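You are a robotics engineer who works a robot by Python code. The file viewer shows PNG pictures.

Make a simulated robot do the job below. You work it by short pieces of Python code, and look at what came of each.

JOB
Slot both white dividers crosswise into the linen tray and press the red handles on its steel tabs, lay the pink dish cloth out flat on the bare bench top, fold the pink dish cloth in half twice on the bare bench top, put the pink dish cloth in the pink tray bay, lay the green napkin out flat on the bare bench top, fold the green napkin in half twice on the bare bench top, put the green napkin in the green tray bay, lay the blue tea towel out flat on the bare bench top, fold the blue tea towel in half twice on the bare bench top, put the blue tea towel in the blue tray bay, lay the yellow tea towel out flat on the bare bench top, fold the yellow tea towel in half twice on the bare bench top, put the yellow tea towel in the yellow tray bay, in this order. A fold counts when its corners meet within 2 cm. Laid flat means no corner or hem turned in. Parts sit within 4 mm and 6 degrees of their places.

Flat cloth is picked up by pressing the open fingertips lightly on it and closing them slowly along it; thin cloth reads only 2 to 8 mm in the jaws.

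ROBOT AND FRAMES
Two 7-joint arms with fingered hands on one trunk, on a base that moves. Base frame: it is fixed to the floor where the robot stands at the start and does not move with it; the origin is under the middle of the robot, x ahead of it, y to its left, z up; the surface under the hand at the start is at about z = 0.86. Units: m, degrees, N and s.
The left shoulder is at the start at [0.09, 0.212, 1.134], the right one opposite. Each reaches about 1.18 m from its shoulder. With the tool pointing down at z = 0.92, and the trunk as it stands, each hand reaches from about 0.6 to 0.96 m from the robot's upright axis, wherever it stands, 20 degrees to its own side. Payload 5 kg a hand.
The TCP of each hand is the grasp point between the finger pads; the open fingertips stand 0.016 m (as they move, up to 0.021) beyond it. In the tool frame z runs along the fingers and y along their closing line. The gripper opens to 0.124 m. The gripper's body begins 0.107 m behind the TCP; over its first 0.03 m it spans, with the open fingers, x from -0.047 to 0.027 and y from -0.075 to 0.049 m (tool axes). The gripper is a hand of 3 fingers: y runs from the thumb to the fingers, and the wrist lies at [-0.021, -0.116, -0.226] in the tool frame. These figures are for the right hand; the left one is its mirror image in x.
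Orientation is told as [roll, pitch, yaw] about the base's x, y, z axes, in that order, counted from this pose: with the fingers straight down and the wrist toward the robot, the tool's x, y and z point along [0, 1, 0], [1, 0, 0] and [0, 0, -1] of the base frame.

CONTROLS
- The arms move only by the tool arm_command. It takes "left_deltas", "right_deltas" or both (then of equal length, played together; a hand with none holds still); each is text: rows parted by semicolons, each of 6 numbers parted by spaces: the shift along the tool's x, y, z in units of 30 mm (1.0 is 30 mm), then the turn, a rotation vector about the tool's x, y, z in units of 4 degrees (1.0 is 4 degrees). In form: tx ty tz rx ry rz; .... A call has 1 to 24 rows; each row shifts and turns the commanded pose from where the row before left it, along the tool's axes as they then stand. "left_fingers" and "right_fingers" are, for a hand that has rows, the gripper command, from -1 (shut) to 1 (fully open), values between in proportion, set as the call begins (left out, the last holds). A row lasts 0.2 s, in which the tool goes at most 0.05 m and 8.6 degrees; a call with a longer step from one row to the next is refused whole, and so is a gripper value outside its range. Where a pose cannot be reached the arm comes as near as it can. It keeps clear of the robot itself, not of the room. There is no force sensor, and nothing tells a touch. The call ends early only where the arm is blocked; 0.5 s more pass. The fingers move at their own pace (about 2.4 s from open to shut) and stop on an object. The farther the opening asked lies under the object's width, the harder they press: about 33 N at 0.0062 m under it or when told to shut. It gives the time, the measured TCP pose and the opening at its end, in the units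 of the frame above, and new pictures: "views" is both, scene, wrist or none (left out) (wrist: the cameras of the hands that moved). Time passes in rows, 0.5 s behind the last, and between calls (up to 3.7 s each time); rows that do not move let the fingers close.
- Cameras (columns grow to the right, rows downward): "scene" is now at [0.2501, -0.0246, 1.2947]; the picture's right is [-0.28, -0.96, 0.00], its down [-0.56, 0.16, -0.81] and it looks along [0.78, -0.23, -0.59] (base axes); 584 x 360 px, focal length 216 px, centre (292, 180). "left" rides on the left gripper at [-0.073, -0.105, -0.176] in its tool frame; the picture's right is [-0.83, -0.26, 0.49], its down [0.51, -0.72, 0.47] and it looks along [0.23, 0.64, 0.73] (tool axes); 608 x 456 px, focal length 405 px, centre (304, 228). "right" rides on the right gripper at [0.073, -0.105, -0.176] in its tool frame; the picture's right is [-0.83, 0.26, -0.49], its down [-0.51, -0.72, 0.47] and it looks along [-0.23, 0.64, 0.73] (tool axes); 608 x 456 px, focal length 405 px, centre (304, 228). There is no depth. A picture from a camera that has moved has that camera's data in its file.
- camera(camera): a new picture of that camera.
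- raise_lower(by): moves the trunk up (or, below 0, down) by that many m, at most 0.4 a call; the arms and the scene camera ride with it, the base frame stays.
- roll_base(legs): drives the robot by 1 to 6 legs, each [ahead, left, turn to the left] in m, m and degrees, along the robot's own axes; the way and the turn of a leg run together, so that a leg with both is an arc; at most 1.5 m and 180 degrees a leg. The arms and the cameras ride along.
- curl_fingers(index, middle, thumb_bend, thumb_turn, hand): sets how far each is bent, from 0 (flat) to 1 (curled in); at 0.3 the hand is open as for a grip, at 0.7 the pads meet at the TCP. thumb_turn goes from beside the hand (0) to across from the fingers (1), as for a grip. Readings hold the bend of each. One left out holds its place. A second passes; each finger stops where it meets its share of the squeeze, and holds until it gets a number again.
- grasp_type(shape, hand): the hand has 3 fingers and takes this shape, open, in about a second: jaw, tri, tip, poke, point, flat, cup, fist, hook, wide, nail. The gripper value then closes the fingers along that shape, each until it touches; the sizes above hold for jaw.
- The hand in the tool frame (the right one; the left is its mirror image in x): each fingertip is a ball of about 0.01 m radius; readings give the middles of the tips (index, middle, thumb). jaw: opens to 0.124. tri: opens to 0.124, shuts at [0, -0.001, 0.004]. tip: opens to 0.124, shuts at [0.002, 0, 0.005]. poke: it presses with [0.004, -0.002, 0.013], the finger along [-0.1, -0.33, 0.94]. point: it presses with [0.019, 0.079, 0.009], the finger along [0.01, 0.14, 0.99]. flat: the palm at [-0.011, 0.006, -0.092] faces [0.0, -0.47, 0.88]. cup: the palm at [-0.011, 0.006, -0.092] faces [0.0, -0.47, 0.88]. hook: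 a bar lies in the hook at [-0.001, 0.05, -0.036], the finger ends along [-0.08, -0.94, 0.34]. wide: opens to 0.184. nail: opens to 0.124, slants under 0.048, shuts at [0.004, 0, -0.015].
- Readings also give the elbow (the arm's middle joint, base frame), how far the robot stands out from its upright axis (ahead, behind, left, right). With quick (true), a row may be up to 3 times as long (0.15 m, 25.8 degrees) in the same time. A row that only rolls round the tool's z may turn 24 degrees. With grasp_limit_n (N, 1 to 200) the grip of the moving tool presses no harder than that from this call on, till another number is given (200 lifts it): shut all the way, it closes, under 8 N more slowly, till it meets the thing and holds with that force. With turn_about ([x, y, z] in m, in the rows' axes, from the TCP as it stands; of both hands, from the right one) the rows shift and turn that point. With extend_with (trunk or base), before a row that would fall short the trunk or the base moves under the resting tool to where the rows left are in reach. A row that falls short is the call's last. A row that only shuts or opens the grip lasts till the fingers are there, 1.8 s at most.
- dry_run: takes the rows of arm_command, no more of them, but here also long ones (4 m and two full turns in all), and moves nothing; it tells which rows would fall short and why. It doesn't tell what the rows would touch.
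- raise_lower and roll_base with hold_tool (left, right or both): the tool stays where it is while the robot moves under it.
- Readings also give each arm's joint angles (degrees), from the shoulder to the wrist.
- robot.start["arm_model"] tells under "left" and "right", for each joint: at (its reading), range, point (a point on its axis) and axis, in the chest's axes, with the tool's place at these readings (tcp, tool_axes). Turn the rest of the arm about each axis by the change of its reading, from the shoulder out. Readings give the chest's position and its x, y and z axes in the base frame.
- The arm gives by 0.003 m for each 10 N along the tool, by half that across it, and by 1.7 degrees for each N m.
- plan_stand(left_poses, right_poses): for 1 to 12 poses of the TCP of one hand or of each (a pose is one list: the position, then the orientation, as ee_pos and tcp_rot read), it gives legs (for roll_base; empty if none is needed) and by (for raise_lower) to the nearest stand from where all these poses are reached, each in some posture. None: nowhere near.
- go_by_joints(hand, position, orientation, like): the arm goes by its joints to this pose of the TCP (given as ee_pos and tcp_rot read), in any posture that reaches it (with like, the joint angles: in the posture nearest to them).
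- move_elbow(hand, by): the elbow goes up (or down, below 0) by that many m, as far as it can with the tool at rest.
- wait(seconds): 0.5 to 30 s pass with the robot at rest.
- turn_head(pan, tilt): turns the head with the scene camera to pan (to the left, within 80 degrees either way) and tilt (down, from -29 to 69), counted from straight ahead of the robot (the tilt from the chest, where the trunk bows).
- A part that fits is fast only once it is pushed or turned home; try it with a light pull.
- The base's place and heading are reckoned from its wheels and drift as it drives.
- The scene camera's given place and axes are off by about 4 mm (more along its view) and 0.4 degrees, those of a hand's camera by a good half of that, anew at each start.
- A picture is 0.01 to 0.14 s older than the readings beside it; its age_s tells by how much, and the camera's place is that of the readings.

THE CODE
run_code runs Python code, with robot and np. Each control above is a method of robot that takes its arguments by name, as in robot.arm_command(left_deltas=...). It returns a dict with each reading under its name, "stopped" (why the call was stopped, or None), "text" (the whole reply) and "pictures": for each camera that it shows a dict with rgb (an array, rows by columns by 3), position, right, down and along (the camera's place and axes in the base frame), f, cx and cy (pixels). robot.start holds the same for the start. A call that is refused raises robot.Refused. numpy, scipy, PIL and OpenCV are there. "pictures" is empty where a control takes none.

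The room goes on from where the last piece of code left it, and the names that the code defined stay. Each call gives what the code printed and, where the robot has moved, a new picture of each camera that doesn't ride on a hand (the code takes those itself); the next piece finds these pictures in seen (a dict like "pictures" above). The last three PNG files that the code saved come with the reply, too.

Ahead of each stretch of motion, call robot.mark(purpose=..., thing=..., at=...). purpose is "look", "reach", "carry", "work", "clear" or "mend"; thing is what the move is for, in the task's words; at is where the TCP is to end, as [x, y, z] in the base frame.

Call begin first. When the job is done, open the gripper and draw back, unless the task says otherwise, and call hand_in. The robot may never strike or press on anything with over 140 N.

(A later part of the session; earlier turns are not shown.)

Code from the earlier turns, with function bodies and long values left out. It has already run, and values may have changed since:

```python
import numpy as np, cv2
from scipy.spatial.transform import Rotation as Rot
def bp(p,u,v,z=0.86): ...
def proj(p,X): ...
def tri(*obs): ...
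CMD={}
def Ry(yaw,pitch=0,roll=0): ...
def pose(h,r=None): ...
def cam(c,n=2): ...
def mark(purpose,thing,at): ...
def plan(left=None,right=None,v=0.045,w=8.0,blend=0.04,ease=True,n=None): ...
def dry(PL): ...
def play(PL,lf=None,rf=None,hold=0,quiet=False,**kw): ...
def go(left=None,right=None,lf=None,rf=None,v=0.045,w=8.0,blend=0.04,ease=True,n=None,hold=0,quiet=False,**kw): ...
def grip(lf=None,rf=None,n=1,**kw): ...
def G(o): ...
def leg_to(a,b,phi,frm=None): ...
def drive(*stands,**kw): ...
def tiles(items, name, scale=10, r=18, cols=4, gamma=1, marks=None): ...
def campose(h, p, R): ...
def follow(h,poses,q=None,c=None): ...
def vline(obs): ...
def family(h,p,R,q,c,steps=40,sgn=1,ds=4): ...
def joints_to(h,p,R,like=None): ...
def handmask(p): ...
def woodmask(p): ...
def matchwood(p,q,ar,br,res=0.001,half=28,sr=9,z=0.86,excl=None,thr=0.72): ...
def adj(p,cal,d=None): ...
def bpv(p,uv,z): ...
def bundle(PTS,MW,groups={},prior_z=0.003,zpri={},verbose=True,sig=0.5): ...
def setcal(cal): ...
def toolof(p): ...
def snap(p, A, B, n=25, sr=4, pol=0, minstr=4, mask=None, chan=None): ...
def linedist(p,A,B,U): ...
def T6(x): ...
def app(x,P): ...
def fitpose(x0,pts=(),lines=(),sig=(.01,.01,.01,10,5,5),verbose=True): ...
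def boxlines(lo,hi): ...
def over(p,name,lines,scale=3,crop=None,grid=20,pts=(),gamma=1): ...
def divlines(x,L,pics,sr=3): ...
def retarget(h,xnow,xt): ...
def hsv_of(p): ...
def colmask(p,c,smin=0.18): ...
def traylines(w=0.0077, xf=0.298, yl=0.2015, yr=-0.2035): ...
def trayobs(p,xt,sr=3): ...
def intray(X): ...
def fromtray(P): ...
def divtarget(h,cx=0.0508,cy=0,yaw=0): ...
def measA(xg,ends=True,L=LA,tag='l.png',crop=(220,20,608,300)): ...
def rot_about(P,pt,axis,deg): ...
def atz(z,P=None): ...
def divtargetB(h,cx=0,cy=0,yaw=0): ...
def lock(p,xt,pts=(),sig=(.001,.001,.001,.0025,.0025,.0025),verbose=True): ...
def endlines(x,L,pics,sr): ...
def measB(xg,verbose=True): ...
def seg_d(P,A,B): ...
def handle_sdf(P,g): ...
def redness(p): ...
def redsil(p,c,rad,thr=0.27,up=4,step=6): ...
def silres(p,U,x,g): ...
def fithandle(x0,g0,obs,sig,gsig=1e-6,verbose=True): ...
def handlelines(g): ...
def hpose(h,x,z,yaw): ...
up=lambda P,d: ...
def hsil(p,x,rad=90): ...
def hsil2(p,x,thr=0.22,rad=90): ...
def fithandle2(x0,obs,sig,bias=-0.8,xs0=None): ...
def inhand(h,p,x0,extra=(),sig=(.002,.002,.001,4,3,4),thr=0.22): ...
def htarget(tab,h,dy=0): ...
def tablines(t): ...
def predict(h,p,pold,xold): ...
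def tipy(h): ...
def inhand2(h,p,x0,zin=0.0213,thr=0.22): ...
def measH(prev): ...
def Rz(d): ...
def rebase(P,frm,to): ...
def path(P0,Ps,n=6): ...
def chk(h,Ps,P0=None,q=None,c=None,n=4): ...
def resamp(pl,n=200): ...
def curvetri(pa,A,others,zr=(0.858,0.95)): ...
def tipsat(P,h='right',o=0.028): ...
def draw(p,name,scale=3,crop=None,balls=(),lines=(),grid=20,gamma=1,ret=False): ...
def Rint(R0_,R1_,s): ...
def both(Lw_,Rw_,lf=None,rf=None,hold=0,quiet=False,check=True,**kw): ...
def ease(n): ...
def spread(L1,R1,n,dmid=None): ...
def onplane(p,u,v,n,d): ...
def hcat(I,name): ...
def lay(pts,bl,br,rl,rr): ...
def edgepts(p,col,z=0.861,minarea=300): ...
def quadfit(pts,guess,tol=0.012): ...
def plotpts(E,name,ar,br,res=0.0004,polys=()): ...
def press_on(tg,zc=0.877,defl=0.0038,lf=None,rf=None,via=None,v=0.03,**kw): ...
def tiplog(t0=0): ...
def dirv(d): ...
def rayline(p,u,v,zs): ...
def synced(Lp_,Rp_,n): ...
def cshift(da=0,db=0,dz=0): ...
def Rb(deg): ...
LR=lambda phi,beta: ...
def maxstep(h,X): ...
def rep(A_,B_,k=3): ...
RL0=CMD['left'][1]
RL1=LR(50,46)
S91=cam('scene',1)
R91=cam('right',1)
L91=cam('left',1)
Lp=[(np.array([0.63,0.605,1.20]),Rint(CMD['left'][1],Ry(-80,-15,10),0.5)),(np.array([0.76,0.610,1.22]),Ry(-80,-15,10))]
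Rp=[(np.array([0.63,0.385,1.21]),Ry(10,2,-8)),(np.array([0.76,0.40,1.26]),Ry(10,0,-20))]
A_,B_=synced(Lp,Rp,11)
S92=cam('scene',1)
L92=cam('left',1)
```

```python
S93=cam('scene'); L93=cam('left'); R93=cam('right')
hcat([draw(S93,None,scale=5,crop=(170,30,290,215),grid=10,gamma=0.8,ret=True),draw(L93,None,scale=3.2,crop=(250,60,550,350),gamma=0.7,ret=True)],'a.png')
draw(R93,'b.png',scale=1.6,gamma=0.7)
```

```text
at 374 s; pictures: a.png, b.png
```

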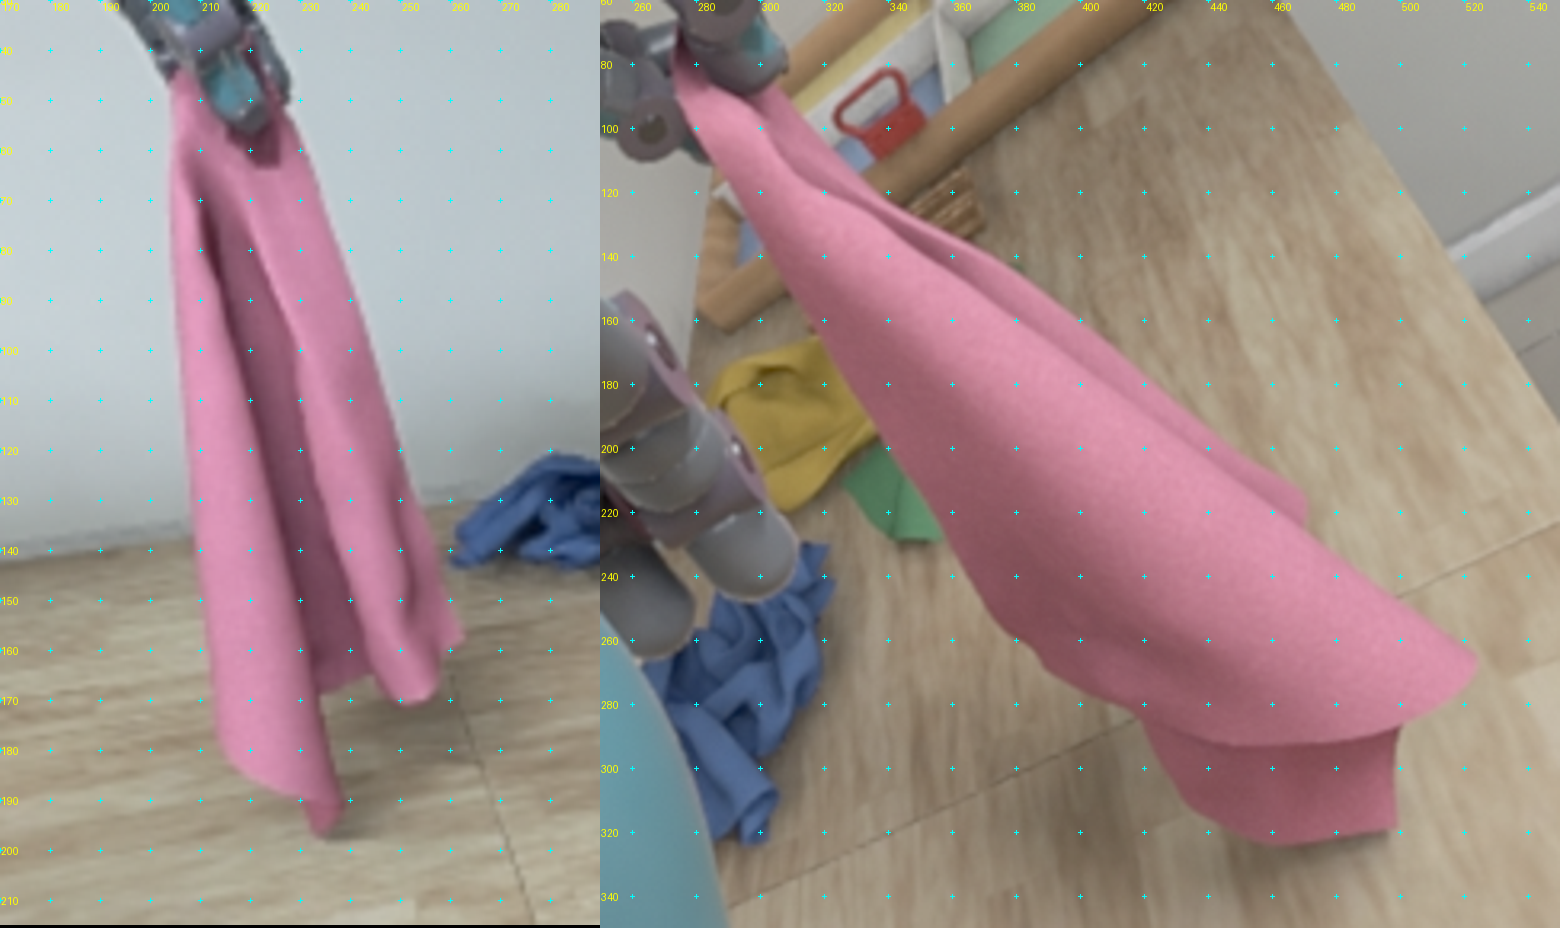

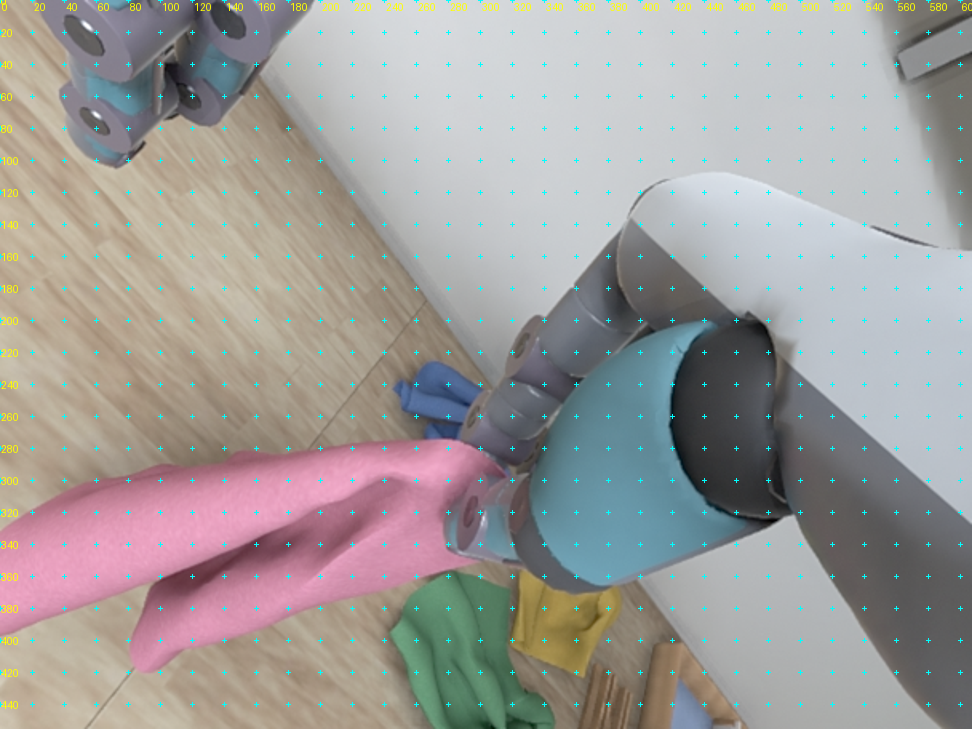

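```python
print('bot',tri((S93,235,197),(L93,499,319)))
print('C?',tri((S93,238,189),(L93,524,267)), tri((S93,232,189),(L93,524,267)))
curvetri(S93,[(215,181),(220,186),(226,189),(231,189.5)],[(L93,[(420,285),(440,292),(470,293),(500,287),(520,275),(524,267),(515,258)])],zr=(0.9,1.1))
print('D',tri((S93,263,157),(L93,470,215)))
for yaw,roll in ((-60,-20),(-100,-20),(-100,-40),(-60,-45),(10,-50),(-20,-60)):
    chk('right',[(np.array([0.82,0.42,1.26]),Ry(yaw,0,roll))],n=1) if False else None
    o=follow('right',path(CMD['right'],[(np.array([0.82,0.42,1.26]),Ry(yaw,0,roll))],8)); print(yaw,roll,np.round(o[-1][0]),round(max(x[1] for x in o),3),np.round(o[-1][2],2))
```

```text
bot (array([0.7611, 0.4257, 0.8656]), [array([-0.5,  0.7]), array([-1.9, -1.4])])
C? (array([0.7015, 0.4138, 0.9346]), [array([-1.5,  2.2]), array([-5.7, -3.9])]) (array([0.698 , 0.4258, 0.9445]), [array([-0.7,  1. ]), array([-2.5, -1.6])])
(215, 181) [0.706 0.46  0.975] 0.2
(220, 186) [0.7   0.451 0.962] 2.0
(226, 189) [0.703 0.439 0.947] 0.4
(231, 189.5) [0.722 0.428 0.928] 0.2
D (array([0.7282, 0.3422, 0.9928]), [array([-3.7,  6.4]), array([-12.9, -10.8])])
-60 -20 [ 162.   -8. -130.   40.  108. -114.   79.] 0.0 [0.45 0.3  1.41]
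-100 -20 [ 167.   -8. -146.   46.  138. -114.  115.] 0.074 [0.43 0.29 1.43]
-100 -40 [ 167.   -5. -146.   51.  144. -114.  109.] 0.144 [0.43 0.27 1.44]
-60 -45 [ 163.  -14. -146.   40.  116. -114.   61.] 0.067 [0.44 0.34 1.4 ]
10 -50 [ 159.    9. -105.   78.   67.  -99.   32.] 0.0 [0.46 0.17 1.4 ]
-20 -60 [ 158.   -9. -121.   50.   75. -114.   33.] 0.0 [0.46 0.32 1.38]
at 374 s; pictures: none, as the robot has not moved
```

```python
for uv in ((374,254),(386,266)):
  for z in (1.02,1.0,0.99,0.98,0.96):
    X=bp(L93,*uv,z); print(uv,np.round(X,3),'d',round(np.linalg.norm(X-pose('right')[0]),3),'S',np.round(proj(S93,X)),'R',np.round(proj(R93,X)))
hcat([draw(R93,None,scale=3.5,crop=(0,240,330,440),gamma=0.8,ret=True),draw(L93,None,scale=5,crop=(330,190,470,330),gamma=0.7,ret=True)],'a.png')
```

```text
(374, 254) [0.837 0.38  1.02 ] d 0.254 S [239. 139.] R [169. 301.]
(374, 254) [0.849 0.359 1.   ] d 0.279 S [247. 143.] R [178. 309.]
(374, 254) [0.855 0.348 0.99 ] d 0.292 S [251. 144.] R [183. 313.]
(374, 254) [0.861 0.338 0.98 ] d 0.305 S [254. 146.] R [187. 317.]
(374, 254) [0.873 0.317 0.96 ] d 0.332 S [261. 149.] R [194. 323.]
(386, 266) [0.822 0.408 1.02 ] d 0.249 S [230. 143.] R [141. 292.]
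(386, 266) [0.833 0.389 1.   ] d 0.272 S [238. 146.] R [151. 301.]
(386, 266) [0.839 0.379 0.99 ] d 0.283 S [241. 148.] R [156. 305.]
(386, 266) [0.845 0.369 0.98 ] d 0.295 S [245. 149.] R [160. 309.]
(386, 266) [0.856 0.35  0.96 ] d 0.32 S [251. 153.] R [168. 315.]
at 374 s; pictures: a.png
```

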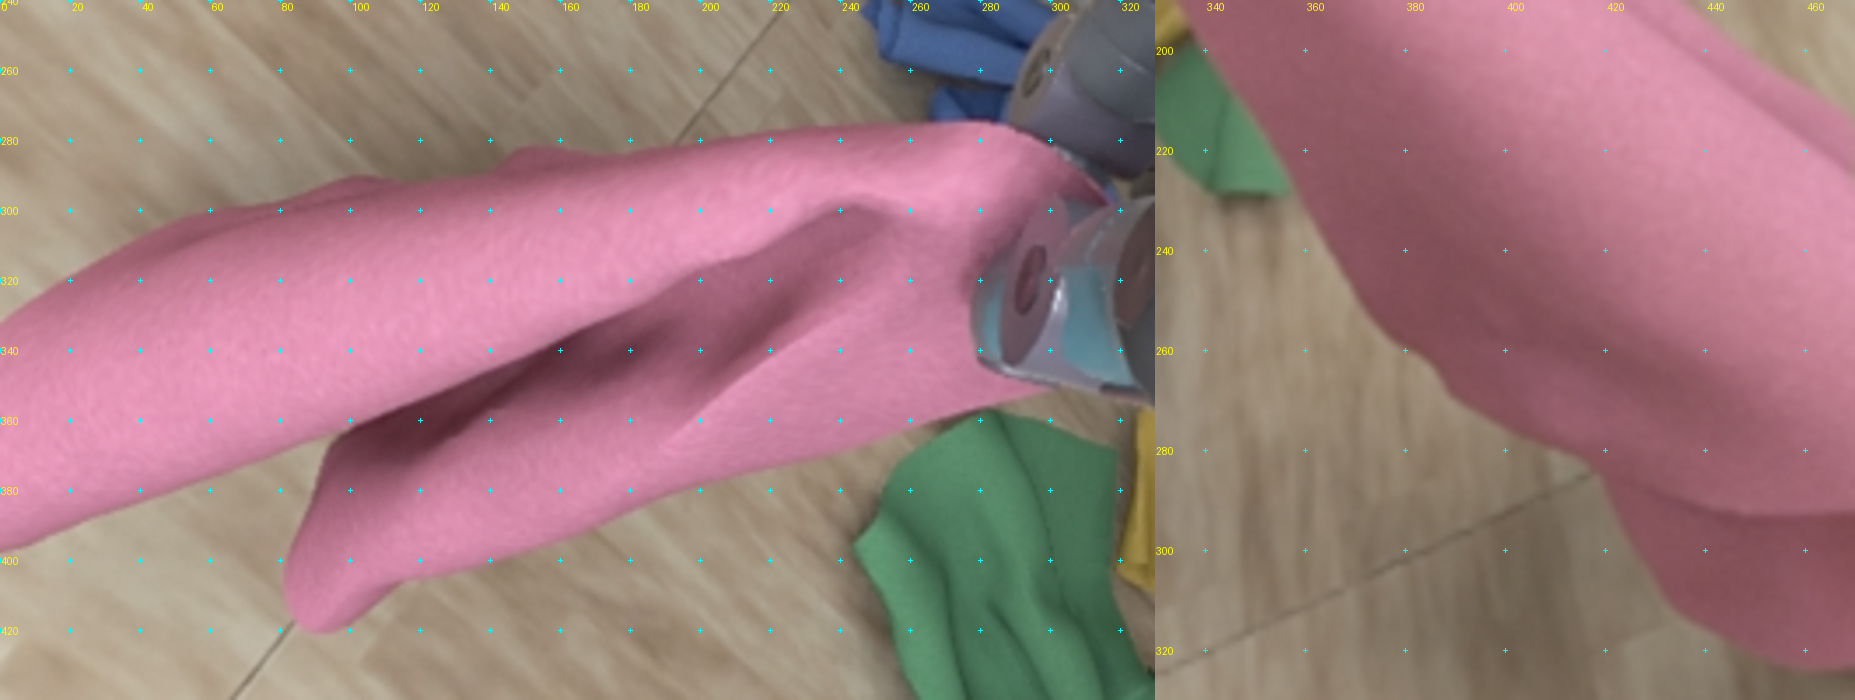

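```python
RL0=CMD['left'][1]; RL1=Ry(-20,0,-60); RR0=CMD['right'][1]; RR1=Ry(105,0,-35)
Lp=[(np.array([0.785,0.63,1.15]),Rint(RL0,RL1,0.5)),(np.array([0.81,0.60,1.08]),RL1)]
Rp=[(np.array([0.78,0.41,1.275]),Rint(RR0,RR1,0.5)),(np.array([0.80,0.42,1.28]),RR1)]
A_,B_=synced(Lp,Rp,16); rep(A_,B_)
mark('mend','pink dish cloth',list(Lp[-1][0]))
r=both(A_,B_,lf=G(0.04))
```

```text
left step (np.float64(0.012), np.float64(7.0)) [[130, 51, -66, 87, 120, -73, -39], [128, 52, -67, 84, 123, -71, -32], [125, 53, -69, 82, 127, -69, -21], [122, 54, -71, 81, 130, -64, -8], [119, 55, -73, 82, 134, -57, 5], [117, 55, -75, 83, 135, -52, 15], [117, 55, -75, 83, 135, -52, 15]] e 0.0002
right step (np.float64(0.004), np.float64(8.0)) [[156, 24, -91, 90, 79, -92, 43], [155, 27, -89, 93, 78, -84, 31], [152, 31, -85, 94, 81, -75, 12], [147, 34, -80, 92, 90, -67, -14], [142, 33, -75, 87, 103, -67, -42], [139, 32, -70, 82, 111, -71, -61], [139, 32, -70, 82, 111, -71, -61]] e 0.0
t 377.9 stopped: None base [-0.0248  0.4166  0.2   ] chest z 1.1414
  left [0.8106 0.5998 1.0787] [-59.9   0.2 -20.2] open 0.0395 elb [0.37 1.   1.1 ] q [116  55 -74  83 134 -53  15] err [ 0.6 -0.2 -1.3]
  right [0.7992 0.4211 1.2801] [-34.9  -0.2 105. ] open 0.0 elb [ 0.48 -0.01  1.25] q [138  31 -68  82 109 -72 -60] err [-0.8  1.1  0.1]
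at 378 s; pictures: scene
```

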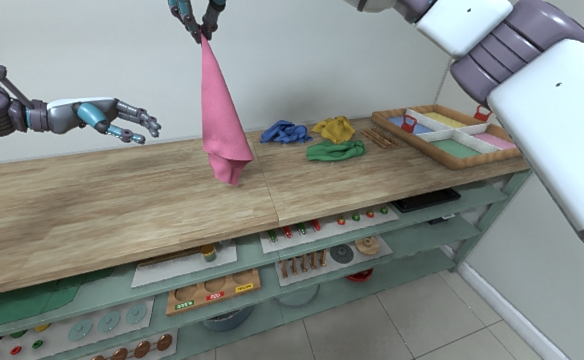

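```python
S94=cam('scene'); L94=cam('left'); R94=cam('right')
hcat([draw(S94,None,scale=4.5,crop=(110,20,290,215),grid=10,gamma=0.8,ret=True),draw(L94,None,scale=1.9,gamma=0.7,ret=True)],'a.png')
draw(R94,'b.png',scale=1.6,gamma=0.7)
```

```text
at 382 s; pictures: a.png, b.png
```

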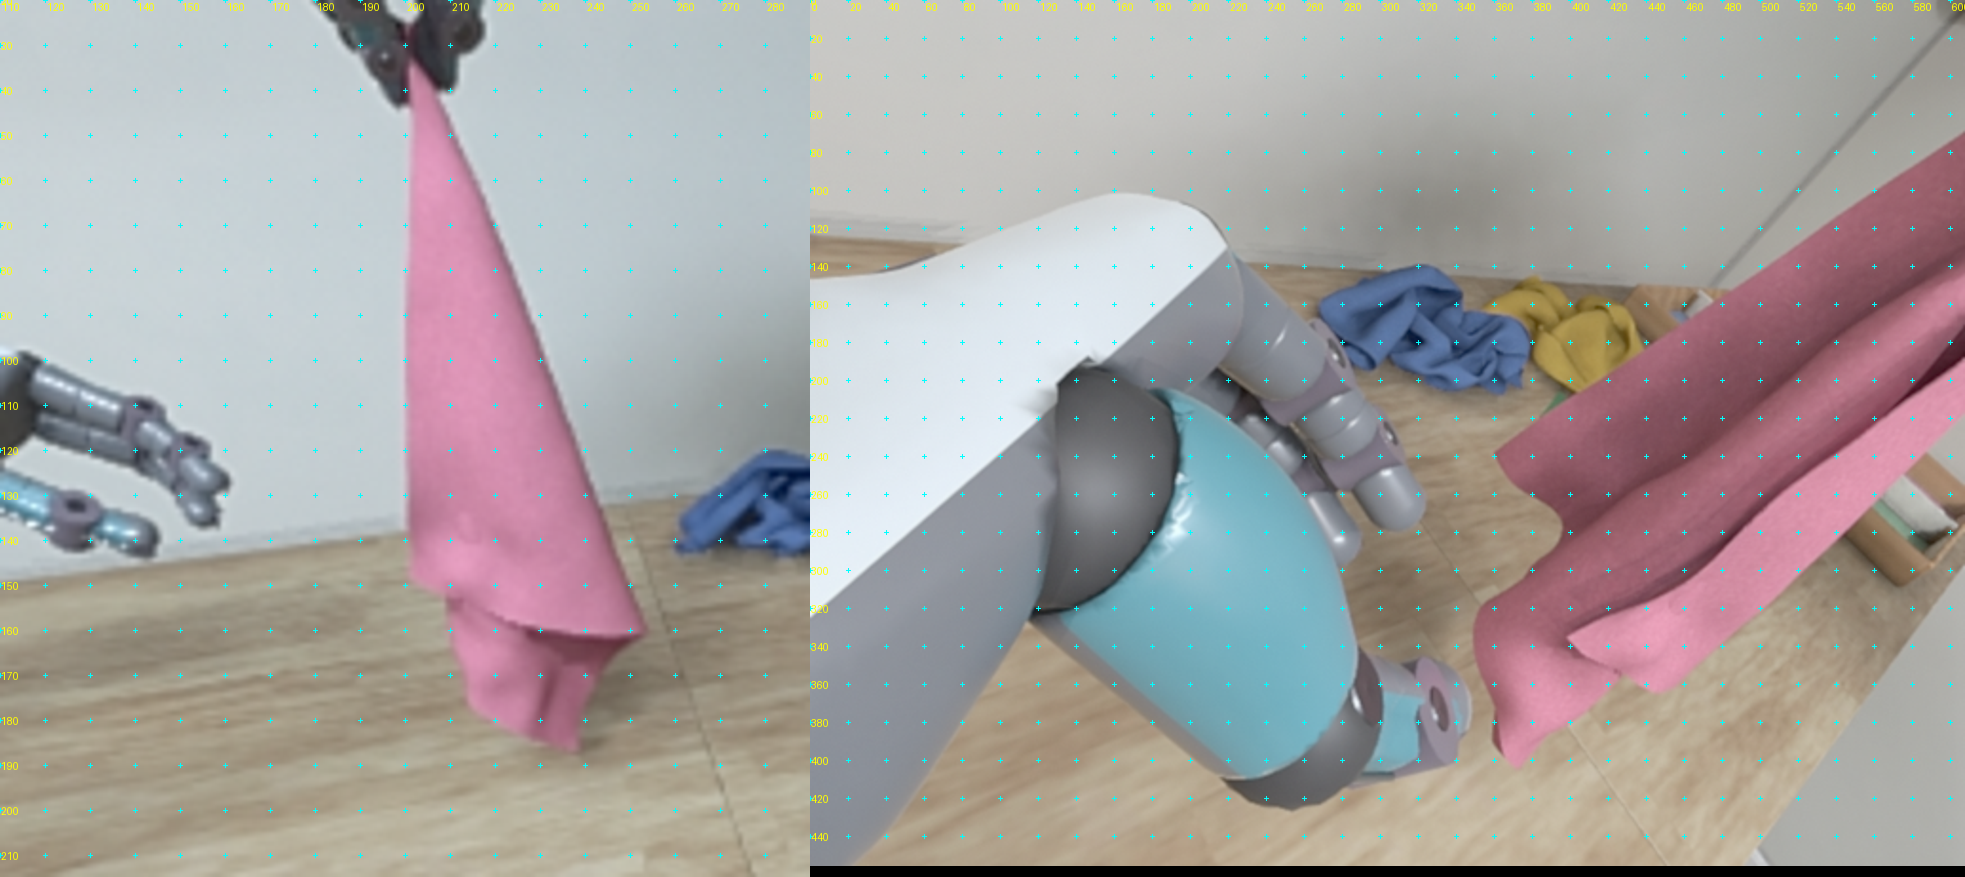

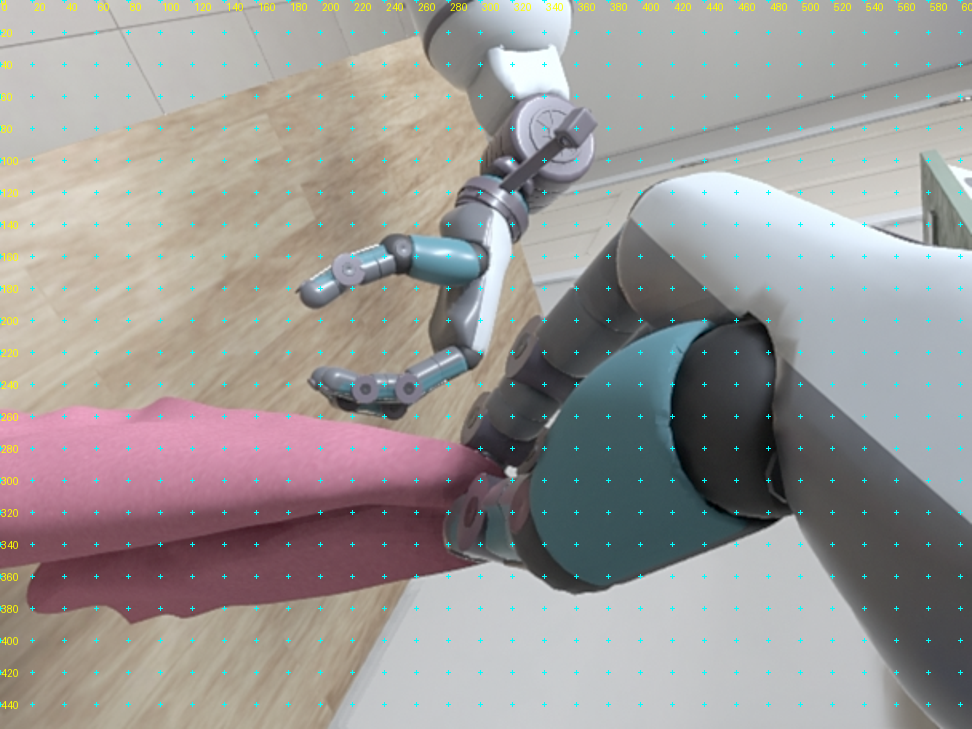

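```python
for uv in ((399,335),(446,364),(424,354),(460,308),(500,275)):
  for z in (1.06,1.04,1.03,1.02,1.01,1.0):
    X=bp(L94,*uv,z); print(uv,np.round(X,3),'d',round(np.linalg.norm(X-pose('right')[0]),3),'S',np.round(proj(S94,X)),'R',np.round(proj(R94,X)))
hcat([draw(R94,None,scale=4,crop=(0,220,200,400),gamma=0.8,ret=True),draw(L94,None,scale=4,crop=(330,200,560,420),gamma=0.8,ret=True)],'a.png')
```

```text
(399, 335) [0.782 0.522 1.06 ] d 0.243 S [182. 140.] R [133. 227.]
(399, 335) [0.786 0.495 1.04 ] d 0.252 S [195. 145.] R [101. 247.]
(399, 335) [0.787 0.482 1.03 ] d 0.258 S [202. 148.] R [ 84. 257.]
(399, 335) [0.789 0.468 1.02 ] d 0.265 S [208. 150.] R [ 67. 268.]
(399, 335) [0.791 0.455 1.01 ] d 0.272 S [214. 152.] R [ 49. 279.]
(399, 335) [0.792 0.442 1.   ] d 0.281 S [220. 155.] R [ 31. 291.]
(446, 364) [0.752 0.5   1.06 ] d 0.238 S [190. 144.] R [ 99. 211.]
(446, 364) [0.752 0.47  1.04 ] d 0.25 S [205. 150.] R [ 58. 230.]
(446, 364) [0.752 0.456 1.03 ] d 0.257 S [212. 153.] R [ 36. 240.]
(446, 364) [0.751 0.441 1.02 ] d 0.265 S [219. 155.] R [ 13. 251.]
(446, 364) [0.751 0.427 1.01 ] d 0.274 S [225. 158.] R [-10. 262.]
(446, 364) [0.751 0.412 1.   ] d 0.284 S [232. 160.] R [-35. 274.]
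(424, 354) [0.764 0.512 1.06 ] d 0.241 S [185. 143.] R [117. 215.]
(424, 354) [0.766 0.485 1.04 ] d 0.251 S [199. 148.] R [ 80. 235.]
(424, 354) [0.766 0.471 1.03 ] d 0.257 S [206. 151.] R [ 61. 245.]
(424, 354) [0.767 0.457 1.02 ] d 0.265 S [212. 153.] R [ 41. 255.]
(424, 354) [0.767 0.443 1.01 ] d 0.273 S [219. 156.] R [ 21. 266.]
(424, 354) [0.768 0.429 1.   ] d 0.282 S [225. 158.] R [ -0. 277.]
(460, 308) [0.778 0.436 1.06 ] d 0.222 S [217. 136.] R [ 56. 279.]
(460, 308) [0.781 0.399 1.04 ] d 0.242 S [233. 141.] R [  1. 315.]
(460, 308) [0.782 0.38  1.03 ] d 0.254 S [241. 143.] R [-29. 334.]
(460, 308) [0.784 0.362 1.02 ] d 0.267 S [248. 146.] R [-61. 354.]
(460, 308) [0.785 0.344 1.01 ] d 0.281 S [255. 148.] R [-95. 376.]
(460, 308) [0.787 0.325 1.   ] d 0.296 S [261. 150.] R [-132.  400.]
(500, 275) [0.787 0.33  1.06 ] d 0.239 S [258. 130.] R [-84. 403.]
(500, 275) [0.79 0.28 1.04] d 0.279 S [276. 134.] R [-200.  486.]
(500, 275) [0.792 0.255 1.03 ] d 0.3 S [284. 136.] R [-270.  536.]
(500, 275) [0.794 0.23  1.02 ] d 0.323 S [292. 138.] R [-351.  594.]
(500, 275) [0.796 0.206 1.01 ] d 0.346 S [300. 140.] R [-445.  661.]
(500, 275) [0.798 0.181 1.   ] d 0.369 S [307. 141.] R [-556.  740.]
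at 382 s; pictures: a.png
```

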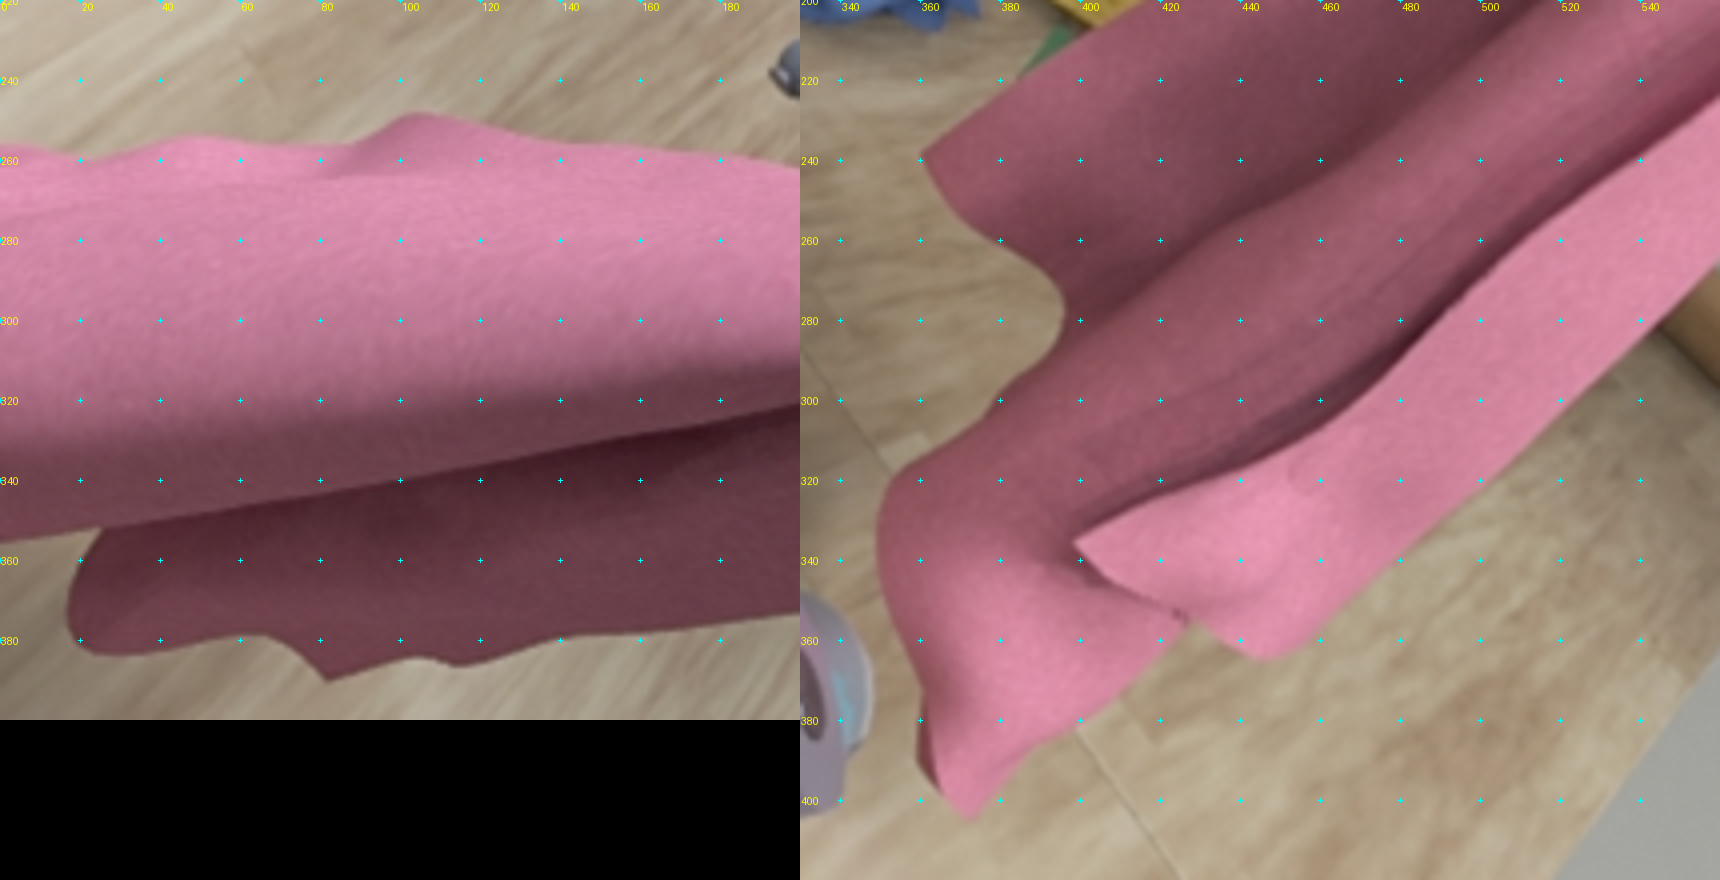

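```python
Rt=Ry(-30,0,-70); Pc=np.array([0.7725,0.4625,1.043])
Lp=[(Pc-0.05*Rt[:,2],Ry(-28,0,-68)),(Pc,Rt)]
mark('mend','pink dish cloth',list(Pc))
go(left=Lp,v=0.028,w=7,blend=0.03)
S95=cam('scene',1); L95=cam('left',1)
hcat([draw(S95,None,scale=7,crop=(160,90,260,200),grid=10,gamma=0.8,ret=True),draw(L95,None,scale=2.6,crop=(200,140,500,440),gamma=0.7,ret=True)],'a.png')
```

```text
t 384.0 stopped: None base [-0.0249  0.4166  0.2   ] chest z 1.1459
  left [0.7722 0.4646 1.0425] [-70.1   0.1 -30.2] open 0.0395 elb [0.41 0.95 1.05] q [109  46 -72  86 142 -49  12] err [-0.3  2.1 -0.5]
  right [0.799  0.4211 1.2803] [-35.1   0.1 104.6] open 0.0 elb [ 0.48 -0.01  1.25] q [138  31 -68  82 108 -72 -60] err [-1.   1.1  0.3]
at 385 s; pictures: scene, a.png
```

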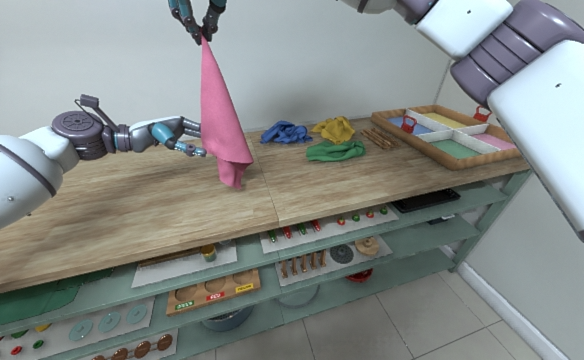

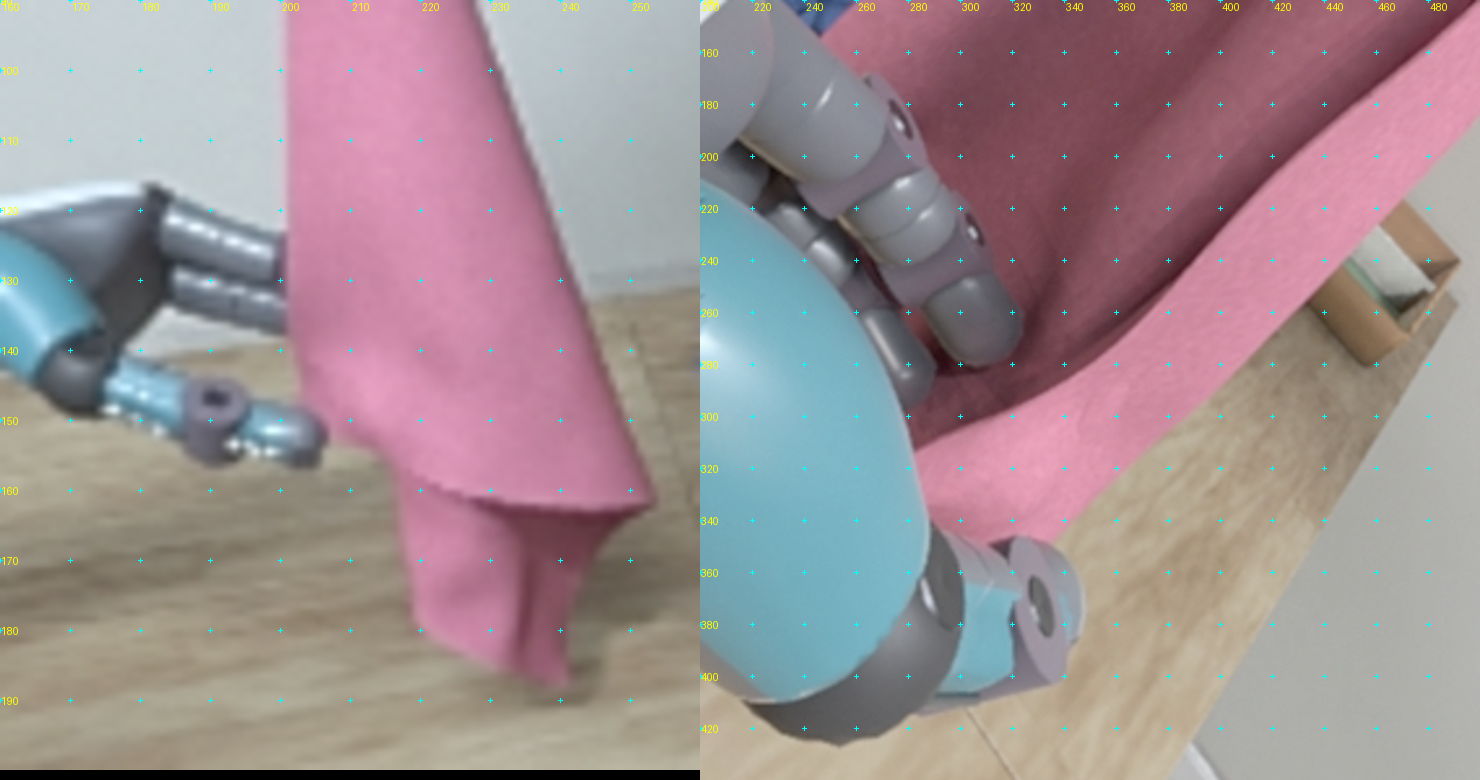

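```python
mark('mend','pink dish cloth',[0.66,0.61,1.19])
grip(lf=-1,n=6,grasp_limit_n=9)
d0=np.linalg.norm(CMD['left'][0]-CMD['right'][0]); print(d0)
L96=cam('left',1)
draw(L96,'a.png',scale=2.6,crop=(200,140,500,440),gamma=0.7)
L1=(np.array([0.67,0.610,1.19]),Ry(-10,5,-3)); R1=(np.array([0.67,0.367,1.19]),Ry(10,5,0))
A_,B_=spread(L1,R1,17,dmid=0.006); rep(A_,B_)
```

```text
t 387.7 stopped: None base [-0.0249  0.4166  0.2   ] chest z 1.1459
  left [0.7722 0.4645 1.0427] [-70.1   0.1 -30.2] open 0.0 elb [0.41 0.95 1.05] q [109  46 -72  86 142 -49  12] err [-0.3  2.  -0.3]
  right [0.7991 0.421  1.2802] [-35.1   0.1 104.6] open 0.0 elb [ 0.48 -0.01  1.25] q [138  31 -68  82 108 -72 -60] err [-0.9  1.   0.2]
0.2423458272799432
left step (np.float64(0.018), np.float64(5.1)) [[111, 47, -73, 88, 140, -48, 14], [118, 52, -79, 93, 131, -49, 21], [129, 56, -84, 99, 119, -53, 31], [139, 58, -87, 104, 107, -62, 40], [147, 57, -89, 107, 99, -72, 45], [152, 55, -90, 109, 94, -81, 48], [153, 54, -91, 110, 93, -82, 48]] e 0.0
right step (np.float64(0.013), np.float64(7.4)) [[138, 32, -68, 83, 108, -71, -56], [140, 36, -72, 89, 102, -69, -37], [144, 39, -76, 96, 95, -69, -11], [147, 40, -80, 102, 90, -74, 16], [149, 40, -84, 105, 88, -80, 39], [150, 40, -86, 107, 88, -86, 56], [150, 39, -86, 108, 88, -87, 60]] e 0.0
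at 388 s; pictures: scene, a.png
```

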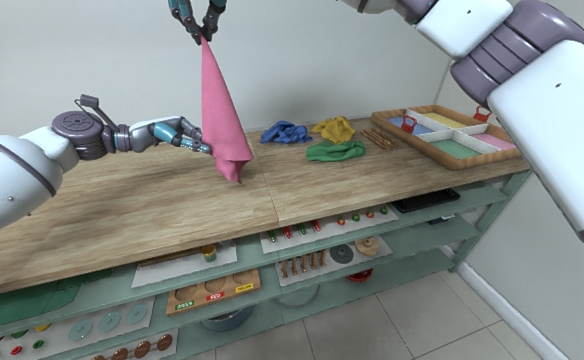

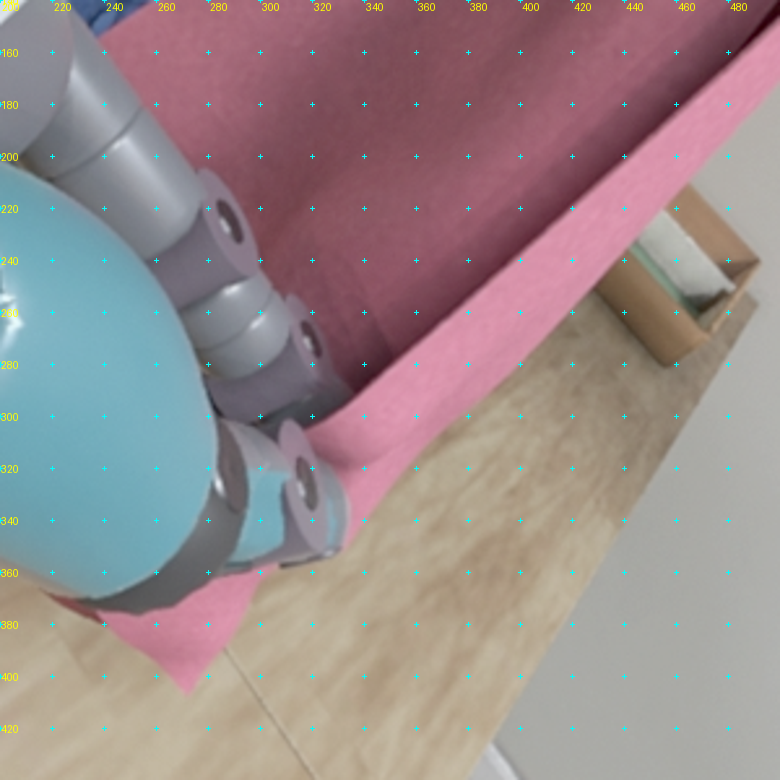

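```python
r=both(A_,B_)
S97=cam('scene',1); R97=cam('right',1); L97=cam('left',1)
draw(S97,'a.png',scale=3,crop=(40,40,340,290))
hcat([draw(L97,None,scale=1.4,ret=True),draw(R97,None,scale=1.4,ret=True)],'b.png')
```

```text
t 394.1 stopped: None base [-0.0248  0.4166  0.2   ] chest z 1.147
  left [0.6733 0.6081 1.1887] [ -3.1   4.7 -10.1] open 0.0 elb [0.34 1.   1.28] q [152  54 -89 109  92 -83  48] err [ 3.3 -1.9 -1.3]
  right [0.6706 0.3655 1.1895] [-0.3  4.9 10. ] open 0.0 elb [ 0.42 -0.07  1.31] q [149  39 -85 108  88 -88  60] err [ 0.6 -1.5 -0.5]
at 396 s; pictures: scene, a.png, b.png
```

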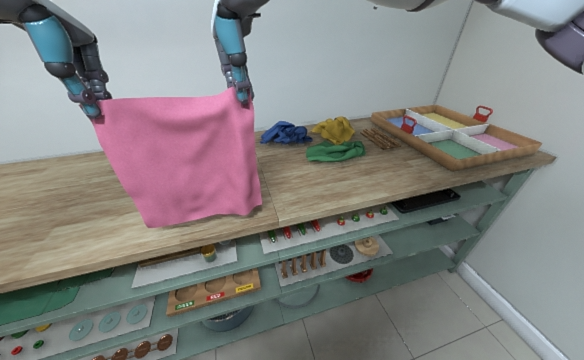

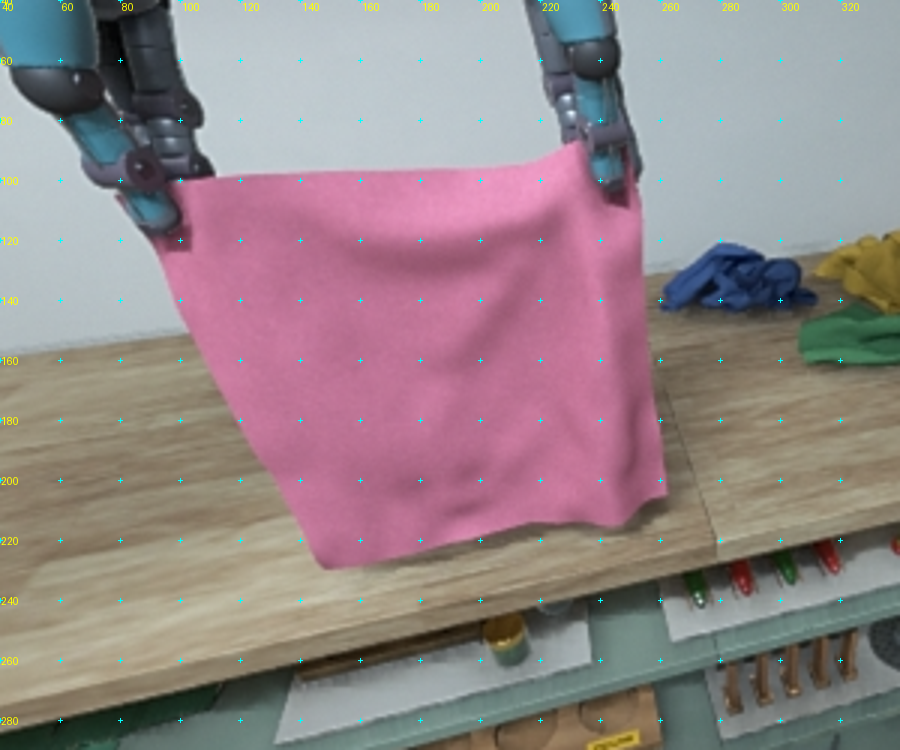

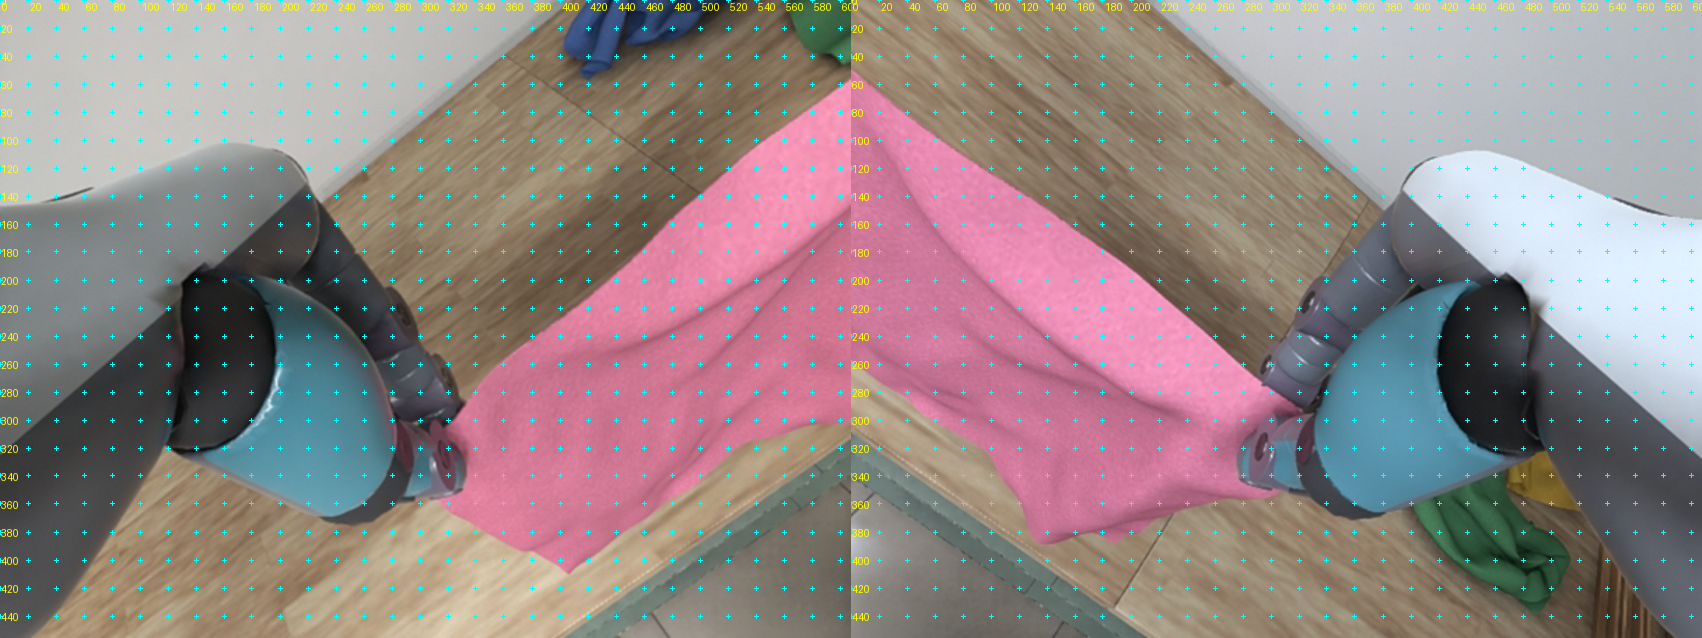

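```python
mark('work','pink dish cloth',[0.906,0.363,0.893])
pts=[(0.62,1.165),(0.602,1.105),(0.655,1.03),(0.755,0.96),(0.85,0.915),(0.906,0.893)]
pit=[5,8,12,17,20,20]
Lp,Rp=lay(pts,0.614,0.362,[(-10,p,0) for p in pit],[(10,p,0) for p in pit])
A_,B_=synced(Lp,Rp,22); rep(A_,B_,5)
print(np.round([x[0] for x in B_[::2]],3))
r=both(A_,B_)
S98=cam('scene',1); R98=cam('right',1); L98=cam('left',1)
draw(S98,'a.png',scale=4,crop=(60,100,340,290))
hcat([draw(L98,None,scale=1.4,ret=True),draw(R98,None,scale=1.4,ret=True)],'b.png')
```

```text
left step (np.float64(0.029), np.float64(1.2)) [[152, 55, -89, 112, 92, -84, 49], [150, 60, -91, 123, 89, -83, 54], [141, 54, -97, 112, 84, -77, 49], [134, 43, -99, 90, 86, -73, 38], [129, 33, -99, 68, 89, -71, 26], [129, 32, -99, 65, 90, -71, 25]] e 0.0002
right step (np.float64(0.029), np.float64(1.2)) [[149, 40, -85, 110, 88, -88, 61], [146, 44, -87, 121, 86, -86, 68], [137, 40, -93, 110, 82, -81, 61], [131, 31, -95, 88, 83, -76, 47], [127, 22, -95, 66, 85, -74, 35], [127, 21, -95, 63, 85, -74, 33]] e 0.0002
[[0.657 0.366 1.186]
 [0.627 0.363 1.171]
 [0.604 0.362 1.135]
 [0.607 0.362 1.086]
 [0.641 0.362 1.042]
 [0.686 0.362 1.005]
 [0.732 0.362 0.974]
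 [0.778 0.362 0.948]
 [0.823 0.362 0.926]
 [0.863 0.362 0.91 ]
 [0.894 0.362 0.898]]
t 401.5 stopped: None base [-0.0249  0.4166  0.2   ] chest z 1.1443
  left [0.9048 0.6124 0.8937] [ -0.1  20.  -10.4] open 0.0 elb [0.49 0.85 1.15] q [127  32 -95  66  87 -73  24] err [-1.2 -1.6  0.7]
  right [0.9054 0.3605 0.8944] [ 0.  19.7 10.1] open 0.0 elb [0.52 0.07 1.16] q [127  22 -95  64  85 -73  33] err [-0.6 -1.5  1.4]
at 403 s; pictures: scene, a.png, b.png
```

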